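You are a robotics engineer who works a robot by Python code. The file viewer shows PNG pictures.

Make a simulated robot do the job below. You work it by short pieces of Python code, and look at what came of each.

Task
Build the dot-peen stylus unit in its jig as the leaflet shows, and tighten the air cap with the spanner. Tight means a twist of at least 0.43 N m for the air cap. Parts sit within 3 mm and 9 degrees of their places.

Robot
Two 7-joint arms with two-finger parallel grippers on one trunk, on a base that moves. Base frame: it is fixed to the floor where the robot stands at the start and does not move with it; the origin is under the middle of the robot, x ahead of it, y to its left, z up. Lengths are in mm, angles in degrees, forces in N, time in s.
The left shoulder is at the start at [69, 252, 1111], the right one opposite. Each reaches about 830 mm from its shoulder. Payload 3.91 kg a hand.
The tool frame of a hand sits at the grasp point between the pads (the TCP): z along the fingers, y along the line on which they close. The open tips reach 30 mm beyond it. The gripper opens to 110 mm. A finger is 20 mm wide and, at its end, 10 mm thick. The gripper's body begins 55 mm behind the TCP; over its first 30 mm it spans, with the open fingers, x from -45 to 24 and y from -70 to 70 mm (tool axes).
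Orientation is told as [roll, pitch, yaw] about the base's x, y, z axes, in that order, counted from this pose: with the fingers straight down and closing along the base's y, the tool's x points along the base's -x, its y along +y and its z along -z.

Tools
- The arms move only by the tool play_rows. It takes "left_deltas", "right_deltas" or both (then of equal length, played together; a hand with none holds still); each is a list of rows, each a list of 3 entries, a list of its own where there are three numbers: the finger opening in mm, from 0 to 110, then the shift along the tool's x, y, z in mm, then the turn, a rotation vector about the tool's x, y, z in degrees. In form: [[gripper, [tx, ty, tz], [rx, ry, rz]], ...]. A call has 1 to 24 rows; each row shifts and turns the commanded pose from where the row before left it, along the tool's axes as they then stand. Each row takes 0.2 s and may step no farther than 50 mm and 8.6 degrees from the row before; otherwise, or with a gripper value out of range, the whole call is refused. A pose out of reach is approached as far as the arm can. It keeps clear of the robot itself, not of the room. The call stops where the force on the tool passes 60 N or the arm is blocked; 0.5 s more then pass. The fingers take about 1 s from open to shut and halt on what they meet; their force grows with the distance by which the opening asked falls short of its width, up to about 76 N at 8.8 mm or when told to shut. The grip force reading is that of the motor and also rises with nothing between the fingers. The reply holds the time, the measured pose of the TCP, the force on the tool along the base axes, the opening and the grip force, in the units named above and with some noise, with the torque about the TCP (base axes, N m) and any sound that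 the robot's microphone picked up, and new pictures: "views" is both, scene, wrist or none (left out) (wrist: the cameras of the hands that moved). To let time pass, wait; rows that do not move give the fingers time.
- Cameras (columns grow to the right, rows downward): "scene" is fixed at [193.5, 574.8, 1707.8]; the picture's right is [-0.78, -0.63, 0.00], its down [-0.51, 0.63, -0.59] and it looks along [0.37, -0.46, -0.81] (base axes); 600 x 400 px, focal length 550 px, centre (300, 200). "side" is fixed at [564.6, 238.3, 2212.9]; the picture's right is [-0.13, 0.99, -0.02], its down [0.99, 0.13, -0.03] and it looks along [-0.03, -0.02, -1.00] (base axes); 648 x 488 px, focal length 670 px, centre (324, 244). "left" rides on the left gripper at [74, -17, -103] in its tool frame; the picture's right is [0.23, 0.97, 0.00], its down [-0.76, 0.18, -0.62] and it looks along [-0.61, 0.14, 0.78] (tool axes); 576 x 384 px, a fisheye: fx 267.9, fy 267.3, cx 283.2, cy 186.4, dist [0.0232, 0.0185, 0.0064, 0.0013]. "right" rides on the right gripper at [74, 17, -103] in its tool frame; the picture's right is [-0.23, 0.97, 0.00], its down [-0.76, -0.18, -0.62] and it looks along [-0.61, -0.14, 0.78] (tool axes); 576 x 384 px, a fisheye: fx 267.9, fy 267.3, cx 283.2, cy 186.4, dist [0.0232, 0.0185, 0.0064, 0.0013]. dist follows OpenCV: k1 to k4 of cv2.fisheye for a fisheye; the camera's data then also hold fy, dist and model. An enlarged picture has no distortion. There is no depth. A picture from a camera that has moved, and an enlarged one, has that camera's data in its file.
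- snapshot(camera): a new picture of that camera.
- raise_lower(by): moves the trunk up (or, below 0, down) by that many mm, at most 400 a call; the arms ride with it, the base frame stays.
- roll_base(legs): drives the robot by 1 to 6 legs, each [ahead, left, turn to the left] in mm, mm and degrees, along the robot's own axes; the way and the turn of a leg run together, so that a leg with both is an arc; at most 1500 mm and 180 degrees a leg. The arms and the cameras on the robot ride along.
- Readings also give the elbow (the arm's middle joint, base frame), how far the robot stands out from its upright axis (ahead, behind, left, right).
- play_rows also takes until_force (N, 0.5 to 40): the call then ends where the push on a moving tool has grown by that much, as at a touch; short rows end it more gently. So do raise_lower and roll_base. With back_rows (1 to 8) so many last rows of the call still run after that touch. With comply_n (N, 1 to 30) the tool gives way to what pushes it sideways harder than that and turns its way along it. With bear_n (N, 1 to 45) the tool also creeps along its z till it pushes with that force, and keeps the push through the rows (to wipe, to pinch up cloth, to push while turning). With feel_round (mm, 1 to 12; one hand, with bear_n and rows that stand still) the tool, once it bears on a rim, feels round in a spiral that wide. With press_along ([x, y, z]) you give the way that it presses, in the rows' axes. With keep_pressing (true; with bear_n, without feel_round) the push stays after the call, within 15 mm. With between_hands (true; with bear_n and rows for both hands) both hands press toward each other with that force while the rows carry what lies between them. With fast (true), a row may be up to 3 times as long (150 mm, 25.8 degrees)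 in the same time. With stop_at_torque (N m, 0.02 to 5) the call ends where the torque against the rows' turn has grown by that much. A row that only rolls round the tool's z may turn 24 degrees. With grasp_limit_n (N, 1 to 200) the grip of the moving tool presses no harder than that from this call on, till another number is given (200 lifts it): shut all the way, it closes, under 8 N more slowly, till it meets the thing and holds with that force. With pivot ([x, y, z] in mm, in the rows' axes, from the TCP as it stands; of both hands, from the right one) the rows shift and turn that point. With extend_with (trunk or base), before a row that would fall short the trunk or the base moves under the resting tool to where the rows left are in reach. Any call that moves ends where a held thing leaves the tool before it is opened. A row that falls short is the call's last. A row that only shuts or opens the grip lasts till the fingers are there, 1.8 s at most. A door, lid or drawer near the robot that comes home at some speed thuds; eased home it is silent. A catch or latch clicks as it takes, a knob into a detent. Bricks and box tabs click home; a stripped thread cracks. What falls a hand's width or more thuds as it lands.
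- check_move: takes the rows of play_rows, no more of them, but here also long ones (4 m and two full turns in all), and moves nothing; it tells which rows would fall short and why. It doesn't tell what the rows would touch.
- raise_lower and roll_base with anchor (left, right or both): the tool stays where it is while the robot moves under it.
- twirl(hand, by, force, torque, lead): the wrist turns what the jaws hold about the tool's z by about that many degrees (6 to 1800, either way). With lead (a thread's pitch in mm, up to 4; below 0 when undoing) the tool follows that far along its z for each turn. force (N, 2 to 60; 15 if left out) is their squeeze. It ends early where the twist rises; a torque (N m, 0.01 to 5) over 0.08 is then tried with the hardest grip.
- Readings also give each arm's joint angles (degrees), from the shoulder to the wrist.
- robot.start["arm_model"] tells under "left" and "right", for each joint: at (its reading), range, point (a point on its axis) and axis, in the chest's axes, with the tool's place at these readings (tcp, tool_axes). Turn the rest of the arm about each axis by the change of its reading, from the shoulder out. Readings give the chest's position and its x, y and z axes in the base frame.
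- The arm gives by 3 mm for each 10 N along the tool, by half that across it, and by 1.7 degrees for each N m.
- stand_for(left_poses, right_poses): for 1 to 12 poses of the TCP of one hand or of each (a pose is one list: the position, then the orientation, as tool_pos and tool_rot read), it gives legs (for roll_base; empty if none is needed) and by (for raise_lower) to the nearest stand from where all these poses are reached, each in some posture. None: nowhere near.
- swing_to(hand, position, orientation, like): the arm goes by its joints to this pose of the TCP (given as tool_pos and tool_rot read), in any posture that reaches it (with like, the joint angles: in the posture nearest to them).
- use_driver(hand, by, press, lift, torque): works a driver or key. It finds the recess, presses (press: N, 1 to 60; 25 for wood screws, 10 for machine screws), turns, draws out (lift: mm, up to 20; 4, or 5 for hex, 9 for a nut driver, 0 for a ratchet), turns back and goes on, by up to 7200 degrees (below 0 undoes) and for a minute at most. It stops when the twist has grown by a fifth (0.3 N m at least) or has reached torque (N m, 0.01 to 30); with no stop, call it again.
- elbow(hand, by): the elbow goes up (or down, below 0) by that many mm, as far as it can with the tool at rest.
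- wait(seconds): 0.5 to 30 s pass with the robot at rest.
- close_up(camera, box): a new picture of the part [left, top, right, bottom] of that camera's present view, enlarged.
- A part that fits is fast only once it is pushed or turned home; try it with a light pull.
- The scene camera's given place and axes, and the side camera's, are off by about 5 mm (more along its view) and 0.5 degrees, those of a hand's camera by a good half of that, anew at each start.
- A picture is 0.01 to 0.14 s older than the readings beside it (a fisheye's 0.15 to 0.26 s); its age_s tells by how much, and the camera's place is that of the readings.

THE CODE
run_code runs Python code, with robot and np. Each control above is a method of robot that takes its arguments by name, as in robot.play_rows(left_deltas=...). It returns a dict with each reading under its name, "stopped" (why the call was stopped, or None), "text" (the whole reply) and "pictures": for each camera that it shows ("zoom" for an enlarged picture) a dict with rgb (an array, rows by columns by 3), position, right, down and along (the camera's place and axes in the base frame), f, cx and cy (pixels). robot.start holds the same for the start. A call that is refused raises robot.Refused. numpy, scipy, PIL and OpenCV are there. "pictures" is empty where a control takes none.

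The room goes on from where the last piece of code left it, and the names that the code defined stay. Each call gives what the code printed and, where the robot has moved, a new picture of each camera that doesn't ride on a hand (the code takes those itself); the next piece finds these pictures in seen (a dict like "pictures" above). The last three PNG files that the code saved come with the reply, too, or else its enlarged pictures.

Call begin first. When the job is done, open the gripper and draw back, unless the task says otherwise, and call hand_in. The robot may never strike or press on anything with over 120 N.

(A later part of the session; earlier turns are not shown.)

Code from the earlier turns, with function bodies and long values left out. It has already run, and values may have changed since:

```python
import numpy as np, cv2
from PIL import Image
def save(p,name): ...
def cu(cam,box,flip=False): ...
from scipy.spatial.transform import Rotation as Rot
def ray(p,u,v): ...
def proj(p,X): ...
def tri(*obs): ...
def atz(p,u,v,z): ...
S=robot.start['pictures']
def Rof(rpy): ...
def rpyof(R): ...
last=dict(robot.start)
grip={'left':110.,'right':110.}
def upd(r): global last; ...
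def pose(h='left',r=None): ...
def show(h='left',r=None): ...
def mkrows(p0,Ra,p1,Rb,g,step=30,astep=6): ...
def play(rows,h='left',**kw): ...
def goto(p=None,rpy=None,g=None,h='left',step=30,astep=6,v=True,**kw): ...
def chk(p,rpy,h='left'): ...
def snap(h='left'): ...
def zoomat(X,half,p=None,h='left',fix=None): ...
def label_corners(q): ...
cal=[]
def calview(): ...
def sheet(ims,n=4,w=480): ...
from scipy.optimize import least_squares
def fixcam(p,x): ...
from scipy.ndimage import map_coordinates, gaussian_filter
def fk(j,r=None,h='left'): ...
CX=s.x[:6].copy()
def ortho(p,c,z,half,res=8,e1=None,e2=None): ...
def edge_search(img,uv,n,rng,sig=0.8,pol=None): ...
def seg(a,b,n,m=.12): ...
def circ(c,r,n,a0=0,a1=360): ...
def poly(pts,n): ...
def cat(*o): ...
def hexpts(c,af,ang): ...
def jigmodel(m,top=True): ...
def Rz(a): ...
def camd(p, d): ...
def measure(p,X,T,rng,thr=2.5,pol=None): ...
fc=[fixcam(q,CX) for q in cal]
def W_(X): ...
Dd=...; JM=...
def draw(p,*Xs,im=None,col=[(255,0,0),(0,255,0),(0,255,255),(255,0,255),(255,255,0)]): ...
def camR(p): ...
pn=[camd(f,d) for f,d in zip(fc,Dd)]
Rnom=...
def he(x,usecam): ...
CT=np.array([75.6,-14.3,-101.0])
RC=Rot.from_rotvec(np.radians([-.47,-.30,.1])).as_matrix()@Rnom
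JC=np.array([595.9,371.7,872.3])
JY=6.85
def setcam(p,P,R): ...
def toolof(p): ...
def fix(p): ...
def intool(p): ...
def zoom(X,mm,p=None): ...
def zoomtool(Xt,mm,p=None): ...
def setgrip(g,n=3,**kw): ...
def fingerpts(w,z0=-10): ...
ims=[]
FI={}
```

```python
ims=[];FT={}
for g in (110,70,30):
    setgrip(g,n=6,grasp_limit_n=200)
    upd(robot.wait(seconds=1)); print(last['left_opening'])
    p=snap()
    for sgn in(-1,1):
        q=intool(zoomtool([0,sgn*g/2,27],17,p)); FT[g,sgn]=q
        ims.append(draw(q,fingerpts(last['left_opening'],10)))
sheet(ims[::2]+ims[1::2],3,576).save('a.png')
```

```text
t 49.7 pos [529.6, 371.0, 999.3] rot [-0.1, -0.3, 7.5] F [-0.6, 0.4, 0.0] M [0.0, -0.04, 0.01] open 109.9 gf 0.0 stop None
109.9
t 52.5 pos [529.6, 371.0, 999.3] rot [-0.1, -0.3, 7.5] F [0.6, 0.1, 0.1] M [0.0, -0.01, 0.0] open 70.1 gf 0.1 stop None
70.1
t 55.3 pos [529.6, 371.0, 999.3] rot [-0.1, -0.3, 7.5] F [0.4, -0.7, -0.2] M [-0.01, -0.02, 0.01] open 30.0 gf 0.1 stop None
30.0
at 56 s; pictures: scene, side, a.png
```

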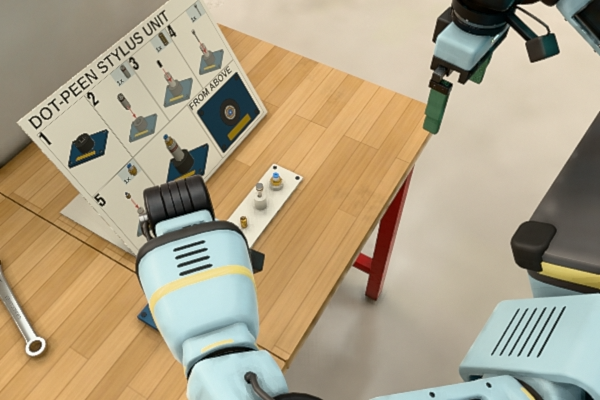

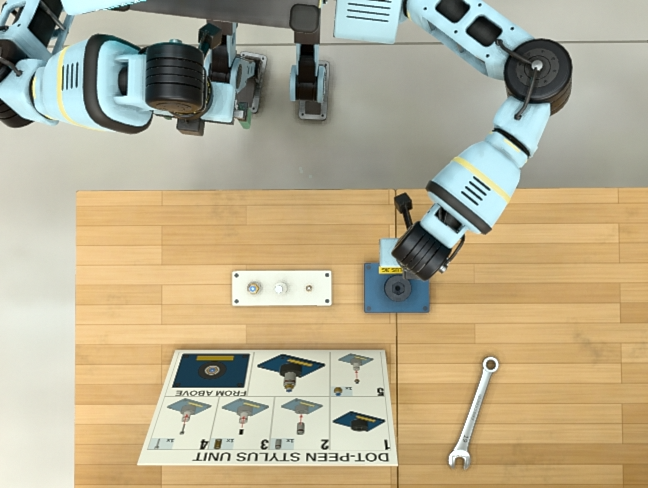

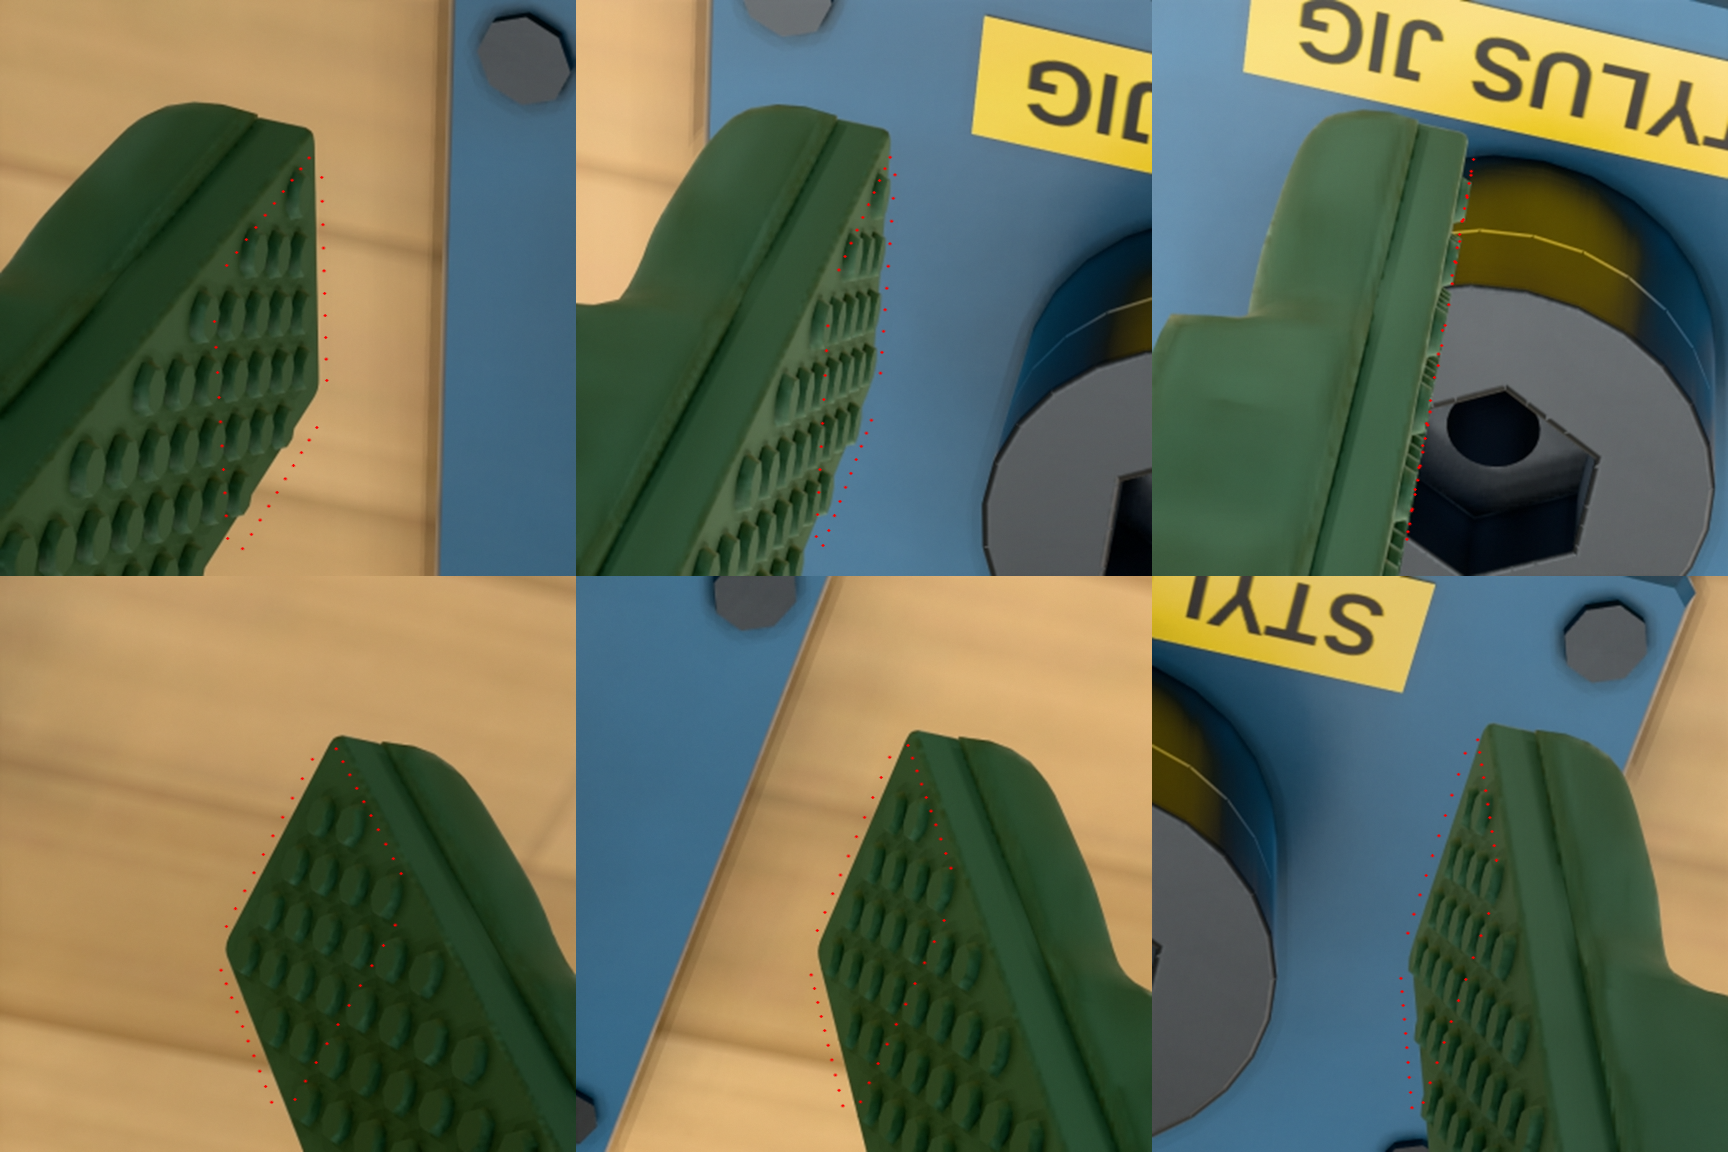

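```python
HV=[]
for P,o in [([470,400,990],[0,0,7]),([425,400,965],[0,-15,7]),([455,355,975],[0,-15,65]),([455,445,975],[0,-15,-55])]:
    t=chk(P,o); print(t)
    if 'every row' not in t: continue
    goto(P,o,g=90); upd(robot.wait(seconds=.5))
    HV.append(zoom(np.array([472,400,892.]),38))
sheet([q['rgb'] for q in HV],2,576).save('a.png')
```

```text
every row is in reach
t 57.5 pos [472.6, 399.4, 990.0] rot [0.0, 0.4, 6.8] F [-0.1, -0.2, 0.2] M [0.03, -0.01, -0.03] open 89.6 gf 0.0 stop None
every row is in reach
t 59.1 pos [423.2, 399.3, 964.8] rot [0.3, -15.1, 7.0] F [0.4, -1.2, 0.2] M [0.01, 0.0, 0.01] open 89.6 gf 0.0 stop None
every row is in reach
t 62.0 pos [453.0, 355.7, 976.4] rot [-0.3, -15.0, 65.1] F [-0.2, -0.8, -0.8] M [0.01, -0.01, 0.03] open 89.6 gf 0.1 stop None
every row is in reach
t 66.8 pos [455.9, 443.9, 975.0] rot [-0.3, -14.9, -54.7] F [0.2, -0.7, 0.4] M [-0.02, 0.0, -0.01] open 89.6 gf 0.0 stop None
at 67 s; pictures: scene, side, a.png
```

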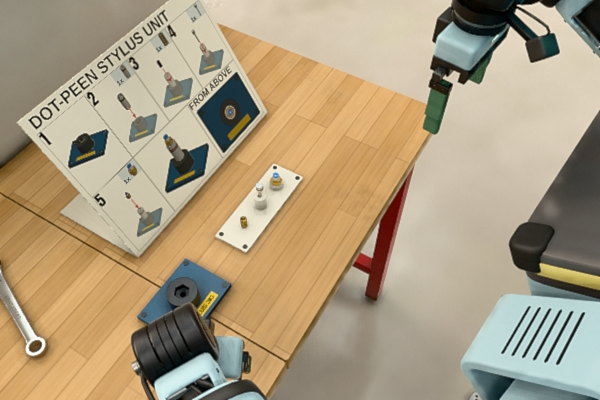

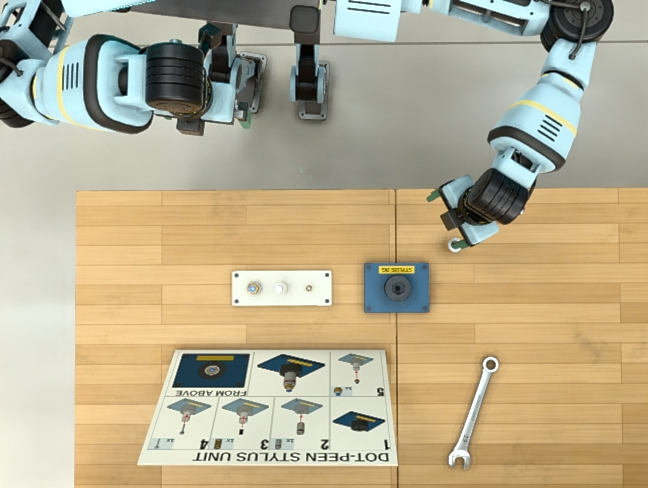

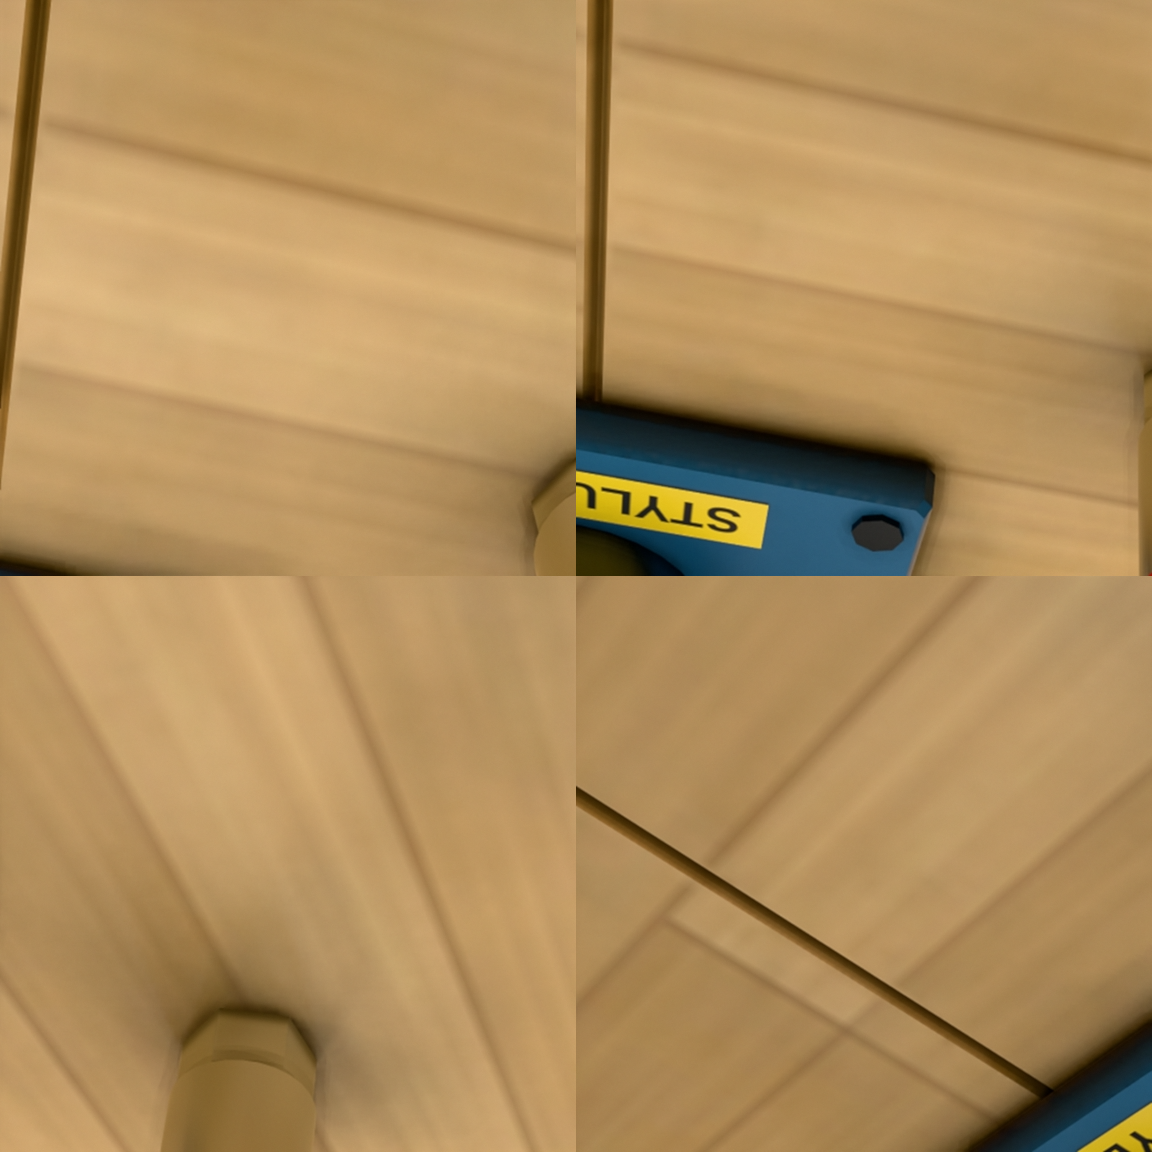

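```python
P,R=pose()
goto(P+[0,0,50],step=20)
goto([500,420,1030],[0,0,7]); upd(robot.wait(seconds=1))
p=snap(); save(p,'b.png')
sheet([q['fish']['rgb'] for q in cal],4,480).save('a.png')
print('side now',atz(seen['side'],454,244,920),'side start',atz(S['side'],422,228,920))
print('at t=47',atz(fix(cal[-1]['fish']),348,58,920))
```

```text
t 68.4 pos [455.3, 445.0, 1025.2] rot [-0.2, -14.9, -54.6] F [0.2, -0.1, 0.1] M [-0.03, 0.01, 0.02] open 89.6 gf 0.0 stop None
t 70.9 pos [500.7, 419.4, 1029.2] rot [0.1, 0.1, 6.9] F [-0.5, 0.2, -0.8] M [0.0, -0.01, 0.01] open 89.6 gf 0.0 stop None
side now [498.52 458.68 920.  ] side start [475.63 394.02 920.  ]
at t=47 [474.45 401.21 920.  ]
at 72 s; pictures: scene, side, b.png, a.png
```

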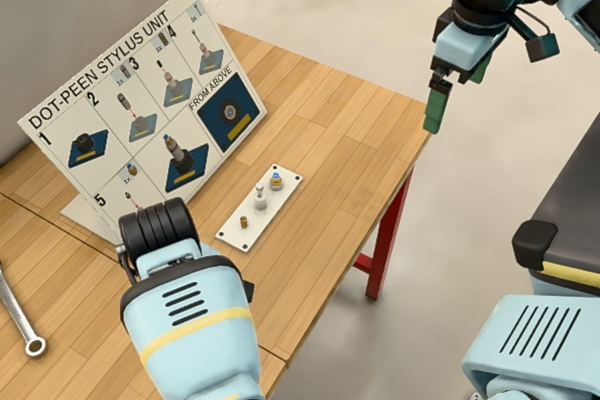

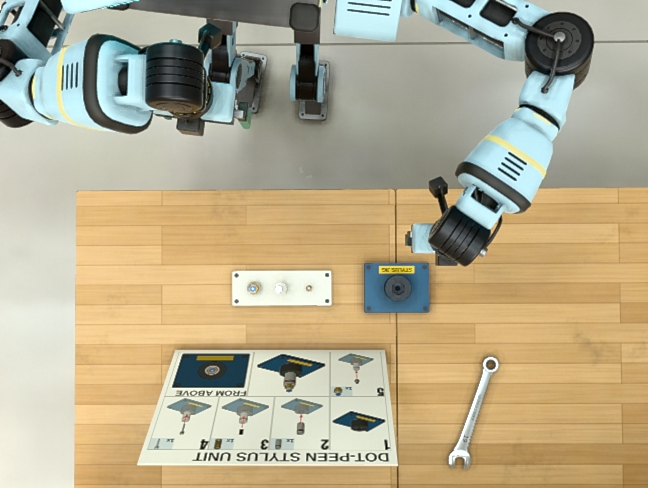

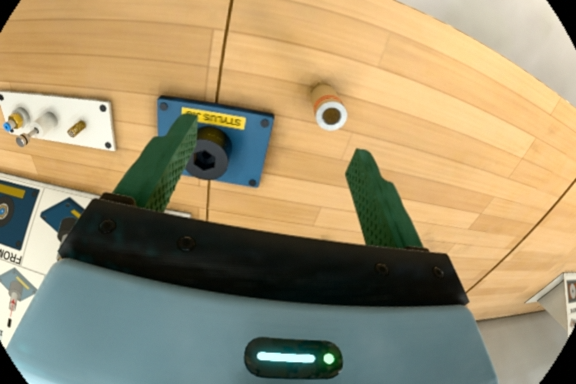

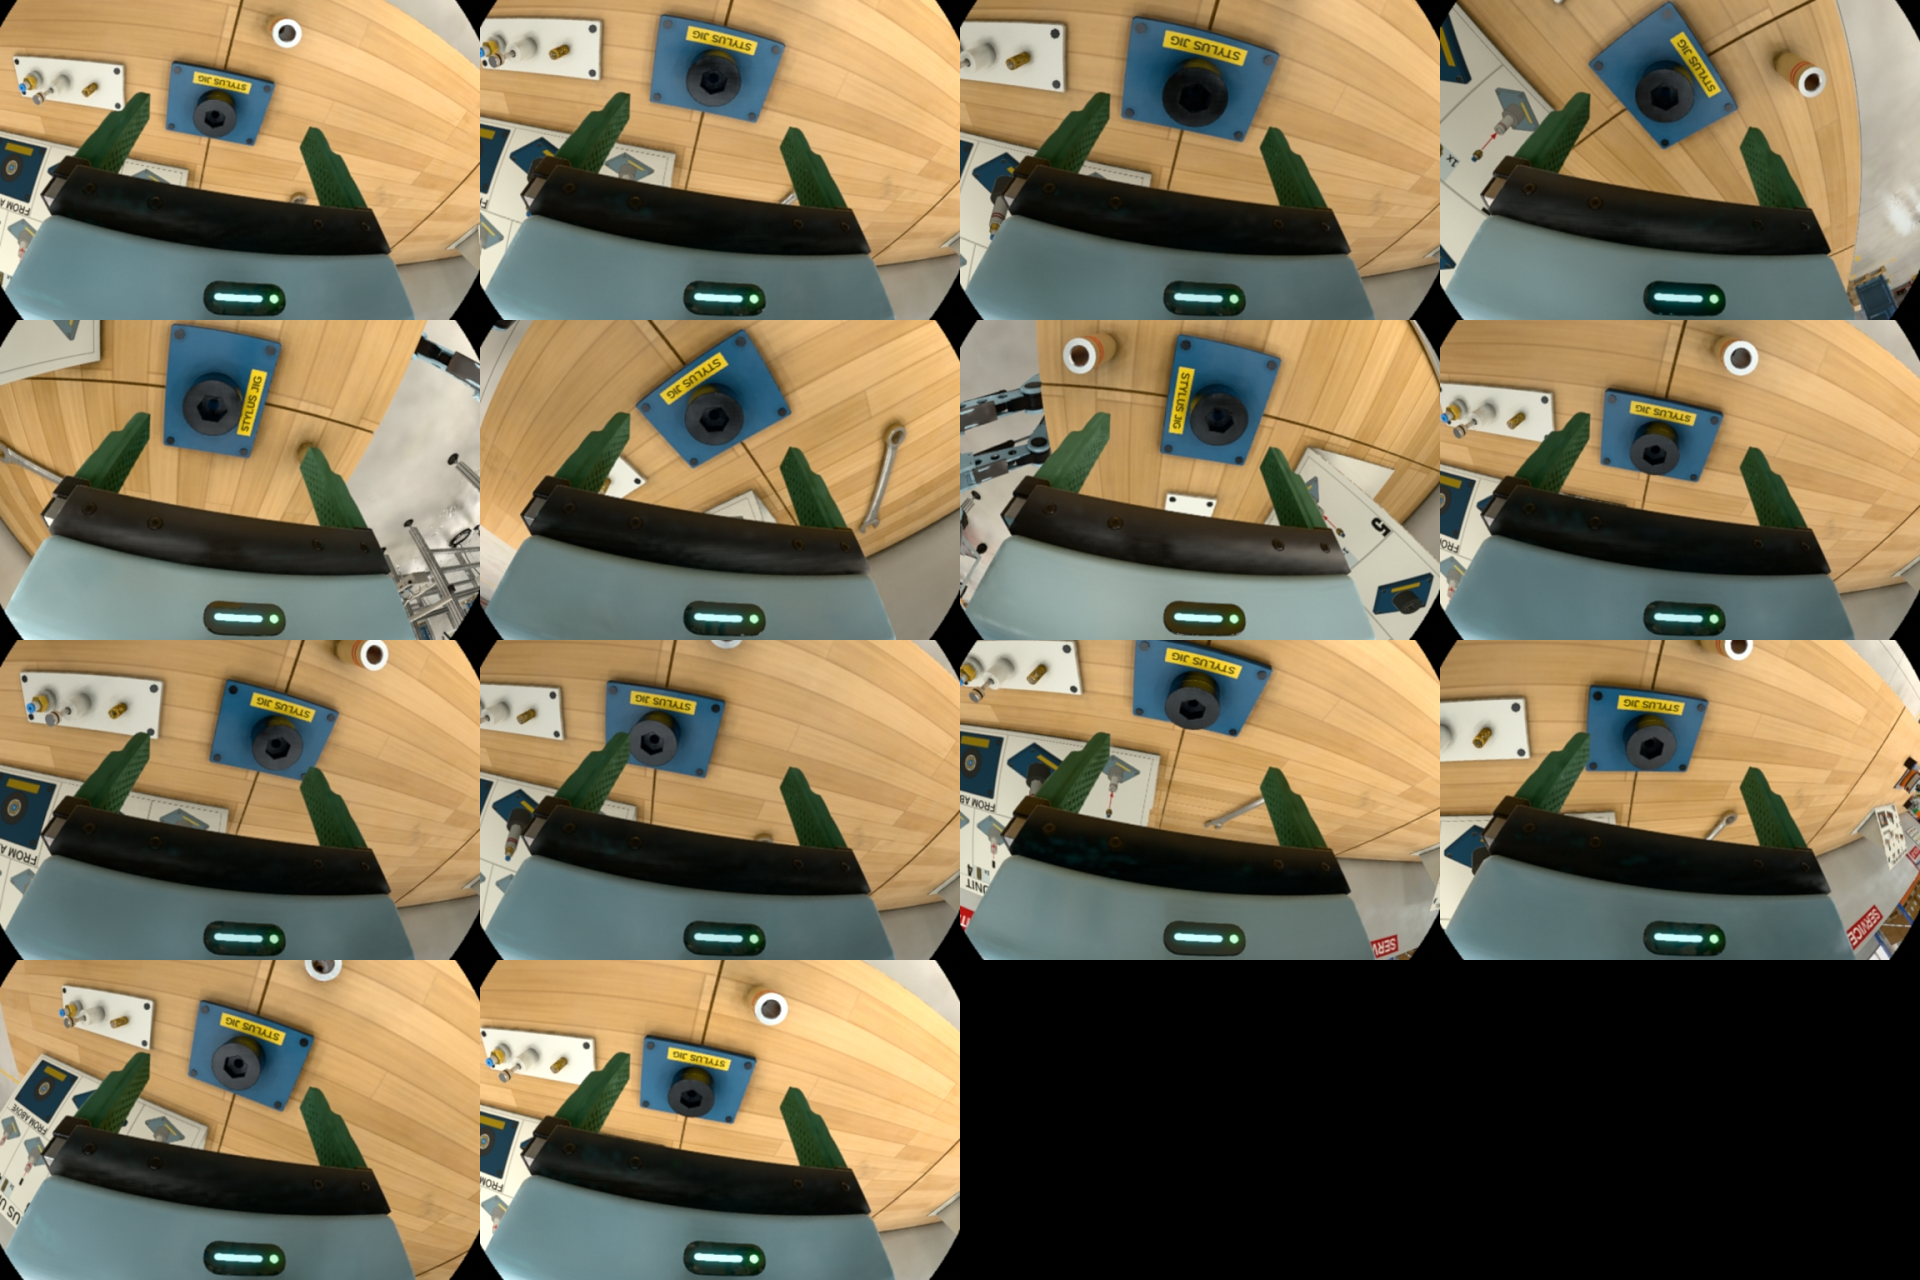

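```python
HP=atz(fix(p),331,116,920); print(HP)
HV=[]
for d,o in [([0,0,990],[0,0,7]),([-45,0,975],[0,-15,7]),([-17,-40,980],[0,-15,65]),([-22,35,980],[0,-15,-50])]:
    P=np.array([HP[0],HP[1],0])+d
    t=chk(P,o); print(t)
    if 'every row' not in t: continue
    goto(P,o,g=90); upd(robot.wait(seconds=.5))
    HV.append(zoom(np.array([HP[0],HP[1],894.]),30))
sheet([q['rgb'] for q in HV],2,576).save('a.png')
```

```text
[499.54 467.86 920.  ]
every row is in reach
t 73.1 pos [499.6, 469.0, 989.6] rot [0.0, 0.2, 7.1] F [-0.2, 0.5, 0.3] M [-0.03, 0.03, -0.01] open 89.6 gf 0.0 stop None
every row is in reach
t 74.6 pos [452.6, 467.5, 973.6] rot [-0.3, -15.3, 7.1] F [1.1, -0.4, 0.2] M [-0.01, -0.02, -0.01] open 89.6 gf 0.0 stop None
every row is in reach
t 77.5 pos [485.7, 427.3, 982.3] rot [0.0, -15.2, 65.2] F [-1.0, -0.1, -0.1] M [0.04, 0.02, -0.01] open 89.6 gf 0.2 stop None
every row is in reach
t 82.3 pos [475.0, 500.8, 978.5] rot [-0.3, -15.5, -50.3] F [0.2, -0.3, -0.2] M [0.0, 0.01, 0.02] open 89.6 gf 0.1 stop None
at 83 s; pictures: scene, side, a.png
```

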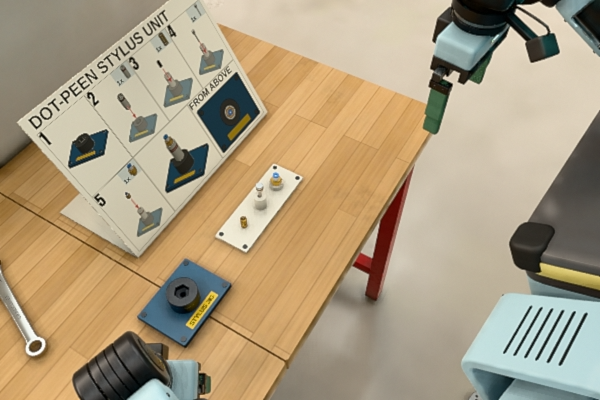

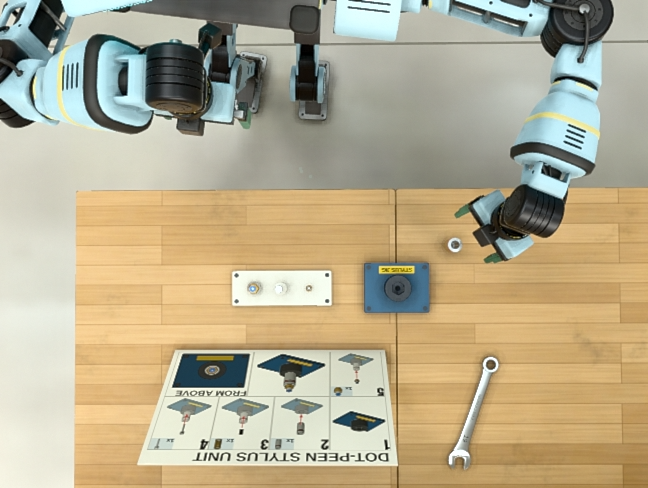

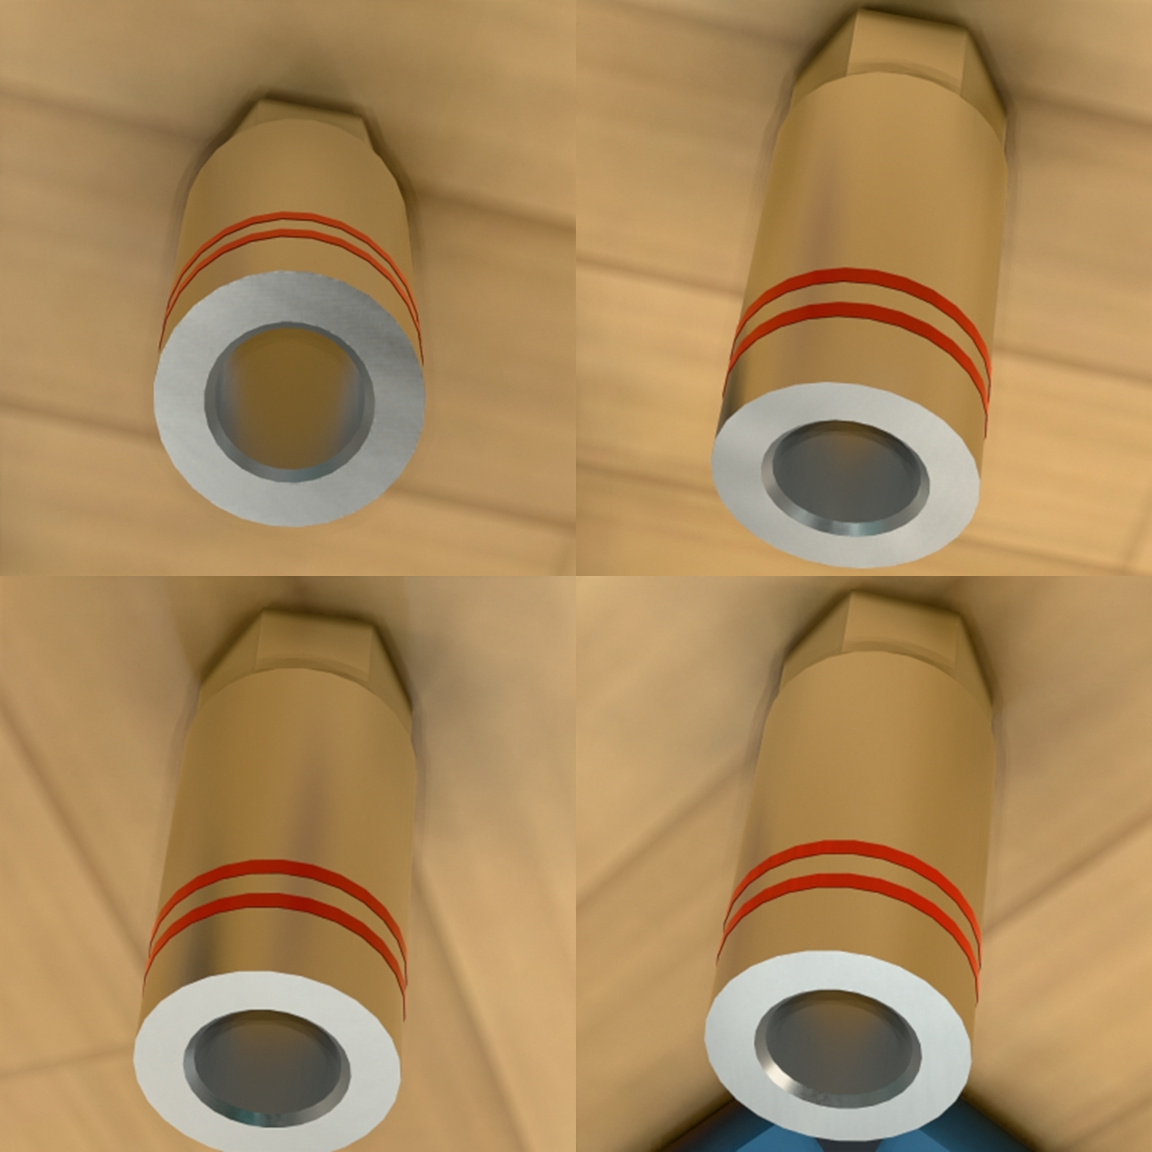

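```python
def fit_edges(views,model,x0,rngs=(12,8,5,3),prior=None,thr=2.5,shift=0.,fs=.7,pol=None):
    x=np.array(x0,float); n=len(x); sh=np.zeros((len(views),3))
    def sv(v,d):
        o=dict(v); o['position']=v['position']+d; return o
    for v in views:
        if 'fl' not in v: v['fl']=np.asarray(v['rgb'],float)
    for rng in rngs:
        ms=[measure(sv(v,d),*model(x,v),rng,thr,pol) for v,d in zip(views,sh)]
        def res(y):
            S_=y[n:].reshape(-1,3) if shift else sh
            o=[((proj(sv(v,d),model(y[:n],v)[0])-u)*nn).sum(1)*w for v,d,(u,nn,w) in zip(views,S_,ms)]
            if shift: o.append(y[n:]/shift*.5)
            if prior is not None: o.append((y[:n]-x0)/np.array(prior)*.5)
            return np.concatenate(o)
        s_=least_squares(res,np.r_[x,sh.ravel()] if shift else x,loss='soft_l1',f_scale=fs,x_scale=1.)
        x=s_.x[:n]
        if shift: sh=s_.x[n:].reshape(-1,3)
    return x,[sv(v,d) for v,d in zip(views,sh)],np.median(abs(s_.fun))
c0=tri((HV[0],290,399),(HV[1],846-576,476),(HV[2],267,1066-576),(HV[3],838-576,1046-576)); print(c0)
mod=lambda x,v: cat(circ(x[:3],x[3],48),circ(x[:3],x[4],36))
x,HVs,e=fit_edges(HV,mod,np.r_[c0[0],13.8,8.5],shift=.5); print(x,e,[v['position']-w['position'] for v,w in zip(HVs,HV)])
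HT=x.copy()
a=tri((HVs[0],262,99),(HVs[1],859-576,11)); b=tri((HVs[0],362,118),(HVs[1],965-576,29)); print(a,b)
for v,pts in zip(HVs,[[(262,99),(362,118)],[(283,11),(389,29)],[(262,32),(372,50)],[(275,15),(383,36)]]):
    for z in(862,863):
        W=np.array([atz(v,u,w,z) for u,w in pts])-HT[:3]
        print(z,np.hypot(W[:,0],W[:,1]),np.degrees(np.arctan2(W[:,1],W[:,0]))%60, (np.degrees(np.arctan2(*(W[1]-W[0])[1::-1])))%60)
```

```text
(array([498.96, 468.04, 921.04]), array([0.43, 0.45, 1.6 , 0.77]))
[498.9  467.97 921.58  13.44   8.44] 0.20305432002997897 [array([-0.13,  0.08,  0.25]), array([0.47, 0.13, 0.01]), array([-1.17, -0.33, -1.24]), array([0.39, 0.1 , 0.44])]
(array([489.22, 460.16, 860.5 ]), array([0.06, 0.06])) (array([487.32, 472.31, 859.89]), array([0.16, 0.16]))
862 [12.78 12.87] [37.84 40.76] 39.66591363359673
863 [13.04 13.08] [37.33 41.64] 39.665913633596716
862 [13.38 13.56] [36.82 43.55] 40.96679249439096
863 [13.99 14.17] [35.44 44.95] 40.966792494390845
862 [13.61 13.48] [37.61 42.02] 39.2839196302119
863 [14.2  14.04] [36.34 43.51] 39.28391963021187
862 [13.27 13.63] [38.28 43.1 ] 42.17979407452633
863 [13.86 14.19] [37.04 44.6 ] 42.17979407452642
at 83 s; pictures: none, as the robot has not moved
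```

```python
def move(d=(0,0,0),drot=(0,0,0),g=None,step=20,astep=5,hold=0,v=True,**kw):
    # shift d and turn drot (rotation vector, degrees) in base axes
    P,R=pose()
    rows=mkrows(P,R,P+np.array(d,float),Rot.from_rotvec(np.radians(drot)).as_matrix()@R,grip['left'] if g is None else g,step,astep)
    rows+= [[rows[-1][0],[0,0,0],[0,0,0]]]*hold
    r=play(rows,**kw)
    if v: show()
    return r
def settle(t=.5): return upd(robot.wait(seconds=t))
goto([498.9,468,985],[0,0,-19.7],g=60)
def look_housing(c):
    settle()
    q=zoom(np.array(c)+[0,0,-15],35)
    x,_,e=fit_edges([q],lambda x,v: cat(circ(x[:3],HT[3],48),circ(x[:3],HT[4],36)),c,rngs=(25,12,6,3),thr=6)
    P,R=toolof(q); print('housing top',x,'err',e,'in tool',R.T@(x-P),'tool',P,rpyof(R))
    return q,x,P,R
q,x,P,R=look_housing(HT[:3])
assert np.linalg.norm(x-HT[:3])<4
move([x[0]-P[0],x[1]-P[1],955-P[2]])
q,x,P,R=look_housing(HT[:3])
Image.fromarray(draw(q,circ(x,HT[3],48)[0],hexpts([x[0],x[1],861],22,40.3))).save('a.png')
```

```text
t 84.5 pos [500.3, 469.5, 983.5] rot [0.5, 0.5, -19.4] F [-0.1, 0.3, 0.0] M [-0.01, -0.01, 0.03] open 59.5 gf 0.1 stop None
housing top [499.59 468.98 921.3 ] err 0.15735845790490988 in tool [ 0.02 -1.54 63.17] tool [500.43 470.01 984.48] [  0.26   0.39 -19.57]
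t 85.8 pos [499.2, 467.8, 955.7] rot [0.3, 0.4, -19.5] F [-0.1, -0.1, 0.1] M [-0.01, -0.01, 0.01] open 59.5 gf 0.2 stop None
housing top [498.87 467.85 921.48] err 0.13830420229465776 in tool [-0.06 -0.41 33.86] tool [499.11 468.03 955.34] [  0.29   0.38 -19.56]
at 86 s; pictures: scene, side, a.png
```

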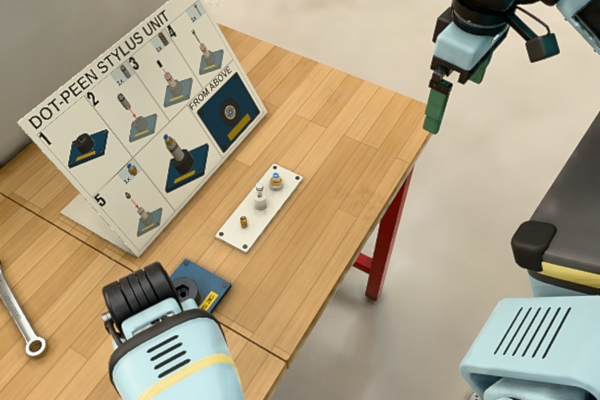

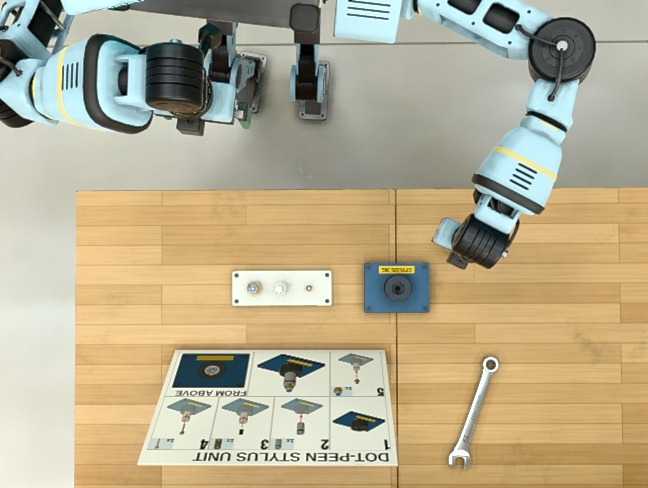

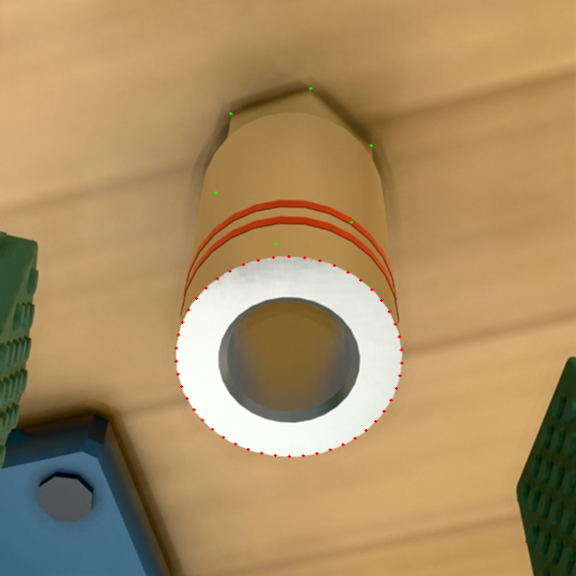

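```python
move([-0.2,-0.2,-32.5],[-.15,-.35,0],step=10,until_force=5)
q,x,P,R=look_housing(HT[:3])
setgrip(34,2)
r=setgrip(0,2,grasp_limit_n=30); settle(); show()
q1,x,P,R=look_housing(HT[:3])
move([0,0,15],step=5); move([0,0,55],step=15)
q2,x,P,R=look_housing(HT[:3]+[0,0,70])
sheet([q['rgb'],q1['rgb'],q2['rgb']],3,576).save('a.png')
```

```text
t 88.0 pos [497.8, 469.1, 921.5] rot [0.1, 0.0, -19.7] F [0.2, -0.4, 0.1] M [0.01, 0.01, 0.02] open 59.5 gf 0.2 stop None
housing top [497.39 469.17 920.79] err 0.16133639370945713 in tool [ 0.62 -0.35  1.48] tool [498.09 469.29 922.27] [  0.1    0.03 -19.63]
t 89.5 pos [497.7, 469.1, 921.6] rot [0.1, 0.0, -19.7] F [-0.2, -0.6, -0.8] M [0.0, 0.02, 0.02] open 33.8 gf 0.1 stop None
t 90.5 pos [497.6, 469.0, 921.7] rot [0.0, 0.0, -19.7] F [0.3, -0.9, 0.7] M [-0.03, 0.0, 0.03] open 26.6 gf 29.4 stop None
t 91.0 pos [497.6, 469.0, 921.7] rot [0.0, 0.0, -19.7] F [1.1, -0.6, 0.7] M [-0.03, 0.05, 0.04] open 26.6 gf 29.6 stop None
housing top [497.49 469.29 920.66] err 0.22113763138116346 in tool [ 0.56 -0.05  1.71] tool [498.04 469.15 922.37] [  0.02   0.03 -19.63]
t 92.4 pos [498.8, 468.5, 938.4] rot [0.0, -0.1, -19.7] F [0.2, 0.4, -2.4] M [-0.03, -0.02, 0.01] open 26.6 gf 29.3 stop None
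t 93.7 pos [498.9, 469.1, 993.1] rot [0.0, 0.0, -19.7] F [-0.4, -0.2, -1.4] M [0.02, 0.0, -0.01] open 26.6 gf 29.7 stop None
housing top [497.89 468.72 990.66] err 0.17544492767140252 in tool [ 0.62 -0.03  1.57] tool [498.48 468.55 992.23] [  0.     0.02 -19.71]
at 94 s; pictures: scene, side, a.png
```

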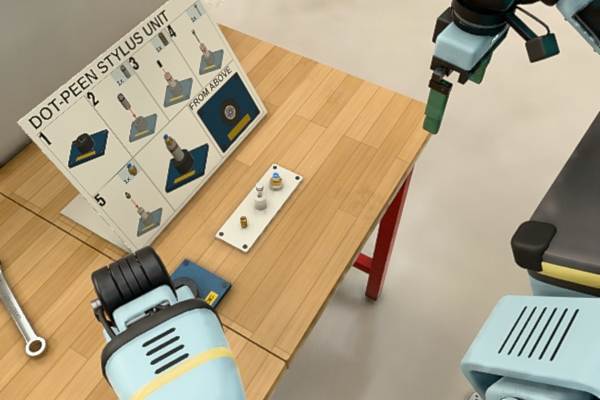

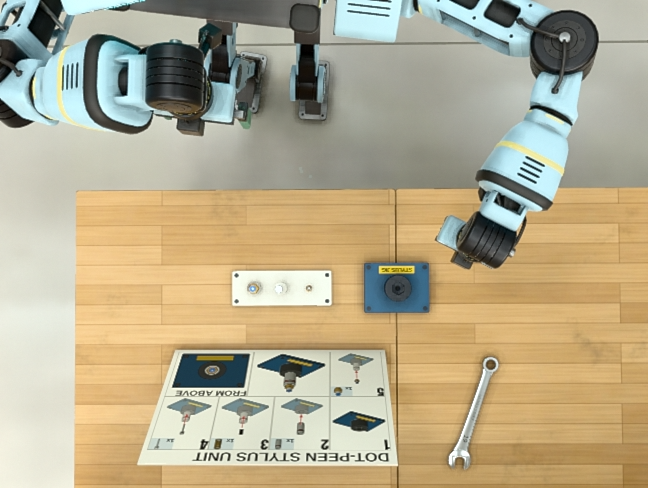

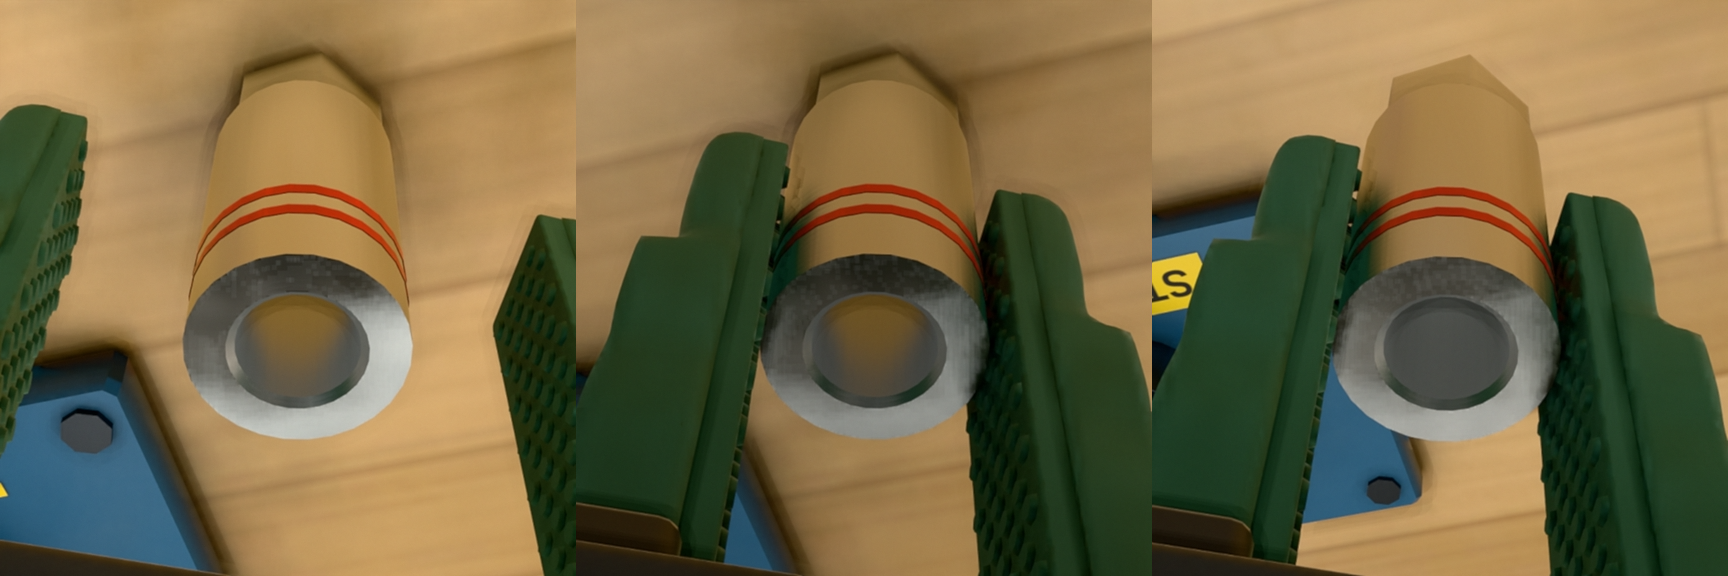

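```python
qt=intool(q2)
for z in (61,62,63):
    W=np.array([atz(qt,u,v,z) for u,v in [(241,78),(318,54),(376,107)]])
    f=least_squares(lambda y:(np.array([[y[0]+y[2]*np.cos(np.radians(y[3]+a)),y[1]+y[2]*np.sin(np.radians(y[3]+a))] for a in(-60,0,60)])-W[:,:2]).ravel(),[0,0,12.7,0]); print(z,f.x,f.cost)
def jigfix(q,top=True,rngs=(10,6,4,3),occl=None):
    # refine the camera place from the jig's edges
    q['fl']=np.asarray(q['rgb'],float)
    X,T=jigmodel(JM,top); X=W_(X); T=T@Rz(JY).T; d=np.zeros(6)
    for rng in rngs:
        u,n,w=measure(camd(q,d),X,T,rng,3)
        if occl is not None: w=w*~occl(camd(q,d),X)
        s_=least_squares(lambda d:np.r_[((proj(camd(q,d),X)-u)*n).sum(1)*w,d[:3]/1.5*.5,d[3:]/.15*1.],d,loss='cauchy',f_scale=.7); d=s_.x
    return camd(q,d),d,np.median(abs(s_.fun[:-6][w>0])),int(w.sum())
def cylpts(c,r,z0,z1):
    return np.vstack([circ([c[0],c[1],z],r,24)[0] for z in(z0,z1)])
def boxpts(x,y,z): return np.array([[a,b,c] for a in x for b in y for c in z],float)
def hidden(hulls_tool,hulls_world=()):
    def f(q,X):
        P,R=toolof(q); uv=proj(q,X); h=np.zeros(len(X),bool)
        for Hh in [np.array(a)@R.T+P for a in hulls_tool]+list(hulls_world):
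            c=cv2.convexHull(proj(q,Hh).astype(np.float32))
            h|=np.array([cv2.pointPolygonTest(c,(float(u),float(v)),True)>-5 for u,v in uv])
        return h
    return f
def fingers():
    w=last['left_opening']/2
    return [boxpts([-11,11],[s*w,s*(w+11)],[-50,31]) for s in(-1,1)]+[boxpts([-11,11],[s*w,s*(w+19)],[-50,14]) for s in(-1,1)]+[boxpts([-45,26],[-80,80],[-56,-54])]
HB=np.array([0.6,0,61.9])
goto([JC[0]+.6,JC[1],993],[0,0,JY])
move([0,0,-23])
def look_jig(hull,top=True,hw=(),mm=70):
    settle()
    q=zoom(JC+[-8,0,10],mm)
    q,d,e,n=jigfix(q,top,occl=hidden(fingers()+hull,hw)); P,R=toolof(q)
    print('jig fix',d,'err %.2f'%e,n,'tool',P,rpyof(R))
    return q,P,R
q,P,R=look_jig([cylpts(HB,14,0,63)])
print('bottom rel. jig',P+R@HB-JC)
Image.fromarray(draw(q,W_(jigmodel(JM)[0]))).save('a.png')
save(zoomtool(HB,25),'b.png')
```

```text
61 [ 1.42 -0.08 12.47 -0.16] 0.00313404110087662
62 [ 0.96  0.   12.55 -0.16] 0.003172852385657734
63 [ 0.5   0.09 12.62 -0.16] 0.00321190250911405
t 95.6 pos [596.9, 370.4, 994.1] rot [0.5, -0.2, 7.1] F [0.1, 0.7, -1.5] M [0.02, 0.03, 0.0] open 26.6 gf 29.7 stop None
t 96.3 pos [596.2, 371.1, 969.9] rot [0.4, -0.1, 6.9] F [0.9, 0.1, -1.9] M [0.01, -0.01, 0.01] open 26.6 gf 29.9 stop None
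jig fix [-0.03 -0.25  0.53  0.12  0.04  0.01] err 0.21 124 tool [596.36 370.76 970.9 ] [ 0.51 -0.12  6.92]
bottom rel. jig [-0.07 -0.46 36.71]
at 97 s; pictures: scene, side, a.png, b.png
```

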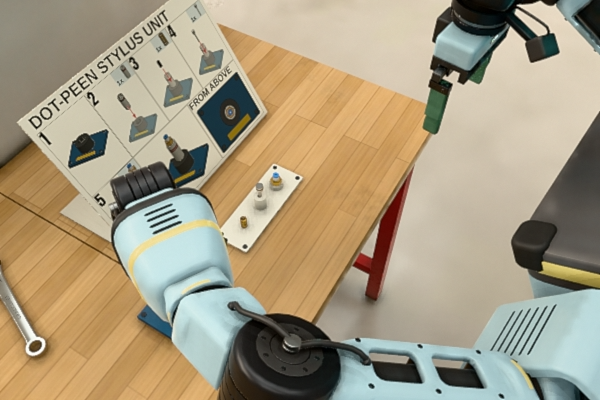

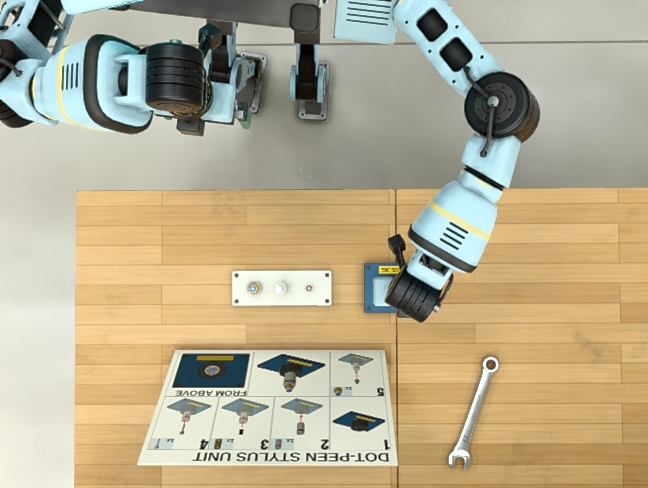

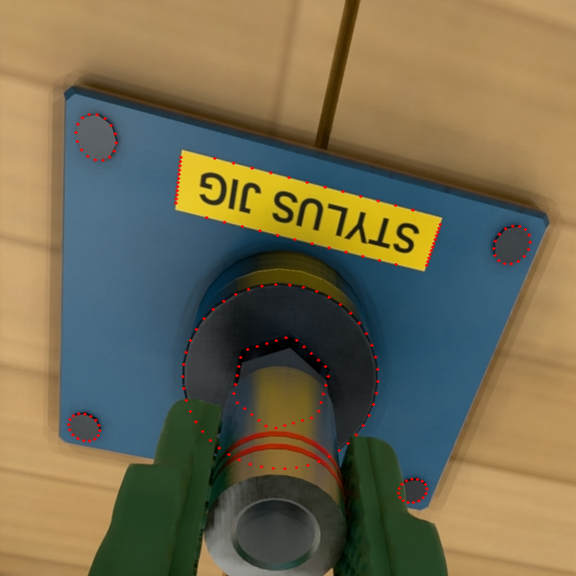

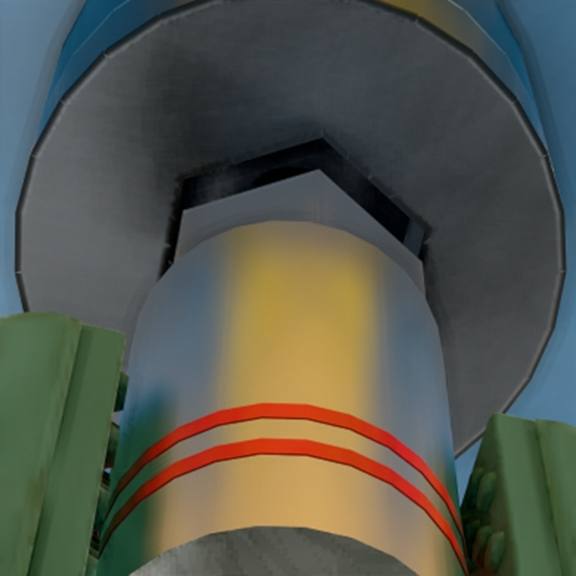

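```python
def correct(P,R,pt_tool,target,rpy,**kw):
    Rd=Rof(rpy); Pd=np.array(target,float)-Rd@pt_tool
    return move(Pd-P,np.degrees(Rot.from_matrix(Rd@R.T).as_rotvec()),**kw)
HB=np.array([0.7,0,62.3])
for i in range(3):
    correct(P,R,HB,JC+[0,0,32.5],[0,0,JY])
    q,P,R=look_jig([cylpts(HB,14,0,63)]); e=P+R@HB-JC; print('bottom rel. jig',e)
    if np.hypot(*e[:2])<.25: break
ims=[zoomtool(HB,25)['rgb']]
move([0,0,-8],step=1.5,until_force=4)
q,P,R=look_jig([cylpts(HB,14,0,63)]); e=P+R@HB-JC; print('bottom rel. jig',e); show()
ims.append(zoomtool(HB,25)['rgb'])
sheet(ims,2,576).save('a.png')
```

```text
t 97.4 pos [595.7, 371.6, 967.6] rot [-0.2, 0.1, 6.9] F [-0.9, 0.0, -1.6] M [0.0, 0.03, -0.02] open 26.6 gf 29.3 stop None
jig fix [ 0.26 -0.22 -0.4   0.03  0.03  0.01] err 0.14 123 tool [596.73 371.54 966.31] [-0.19  0.05  6.96]
bottom rel. jig [ 0.11 -0.45 31.71]
t 98.1 pos [595.9, 371.9, 967.2] rot [-0.2, 0.1, 6.9] F [0.2, 0.5, -2.6] M [-0.01, -0.01, 0.0] open 26.6 gf 29.7 stop None
jig fix [0.81 0.11 0.17 0.02 0.07 0.01] err 0.21 123 tool [596.96 371.71 967.14] [-0.24  0.14  6.92]
bottom rel. jig [ 0.24 -0.34 32.54]
t 99.1 pos [595.4, 371.5, 968.3] rot [0.0, -0.5, 6.8] F [0.1, 0.9, -2.8] M [0.01, -0.03, -0.05] open 26.6 gf 29.4 stop None
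jig fix [1.24 0.49 0.43 0.01 0.01 0.02] err 0.23 123 tool [596.26 372.47 967.76] [-0.01 -0.38  6.86]
bottom rel. jig [ 0.07  0.72 33.16]
t 101.2 pos [594.8, 371.7, 958.9] rot [0.0, -0.4, 6.8] F [-0.7, 0.0, -1.5] M [0.03, -0.01, 0.01] open 26.6 gf 29.2 stop None
jig fix [ 1.35 -0.14  0.91  0.03  0.1   0.1 ] err 0.17 121 tool [595.95 371.76 959.95] [ 0.04 -0.29  6.92]
bottom rel. jig [-0.33  0.06 25.34]
t 101.7 pos [594.8, 371.8, 958.9] rot [0.0, -0.4, 6.8] F [0.2, -0.1, -1.9] M [-0.03, -0.02, 0.01] open 26.6 gf 29.8 stop None
at 102 s; pictures: scene, side, a.png
```

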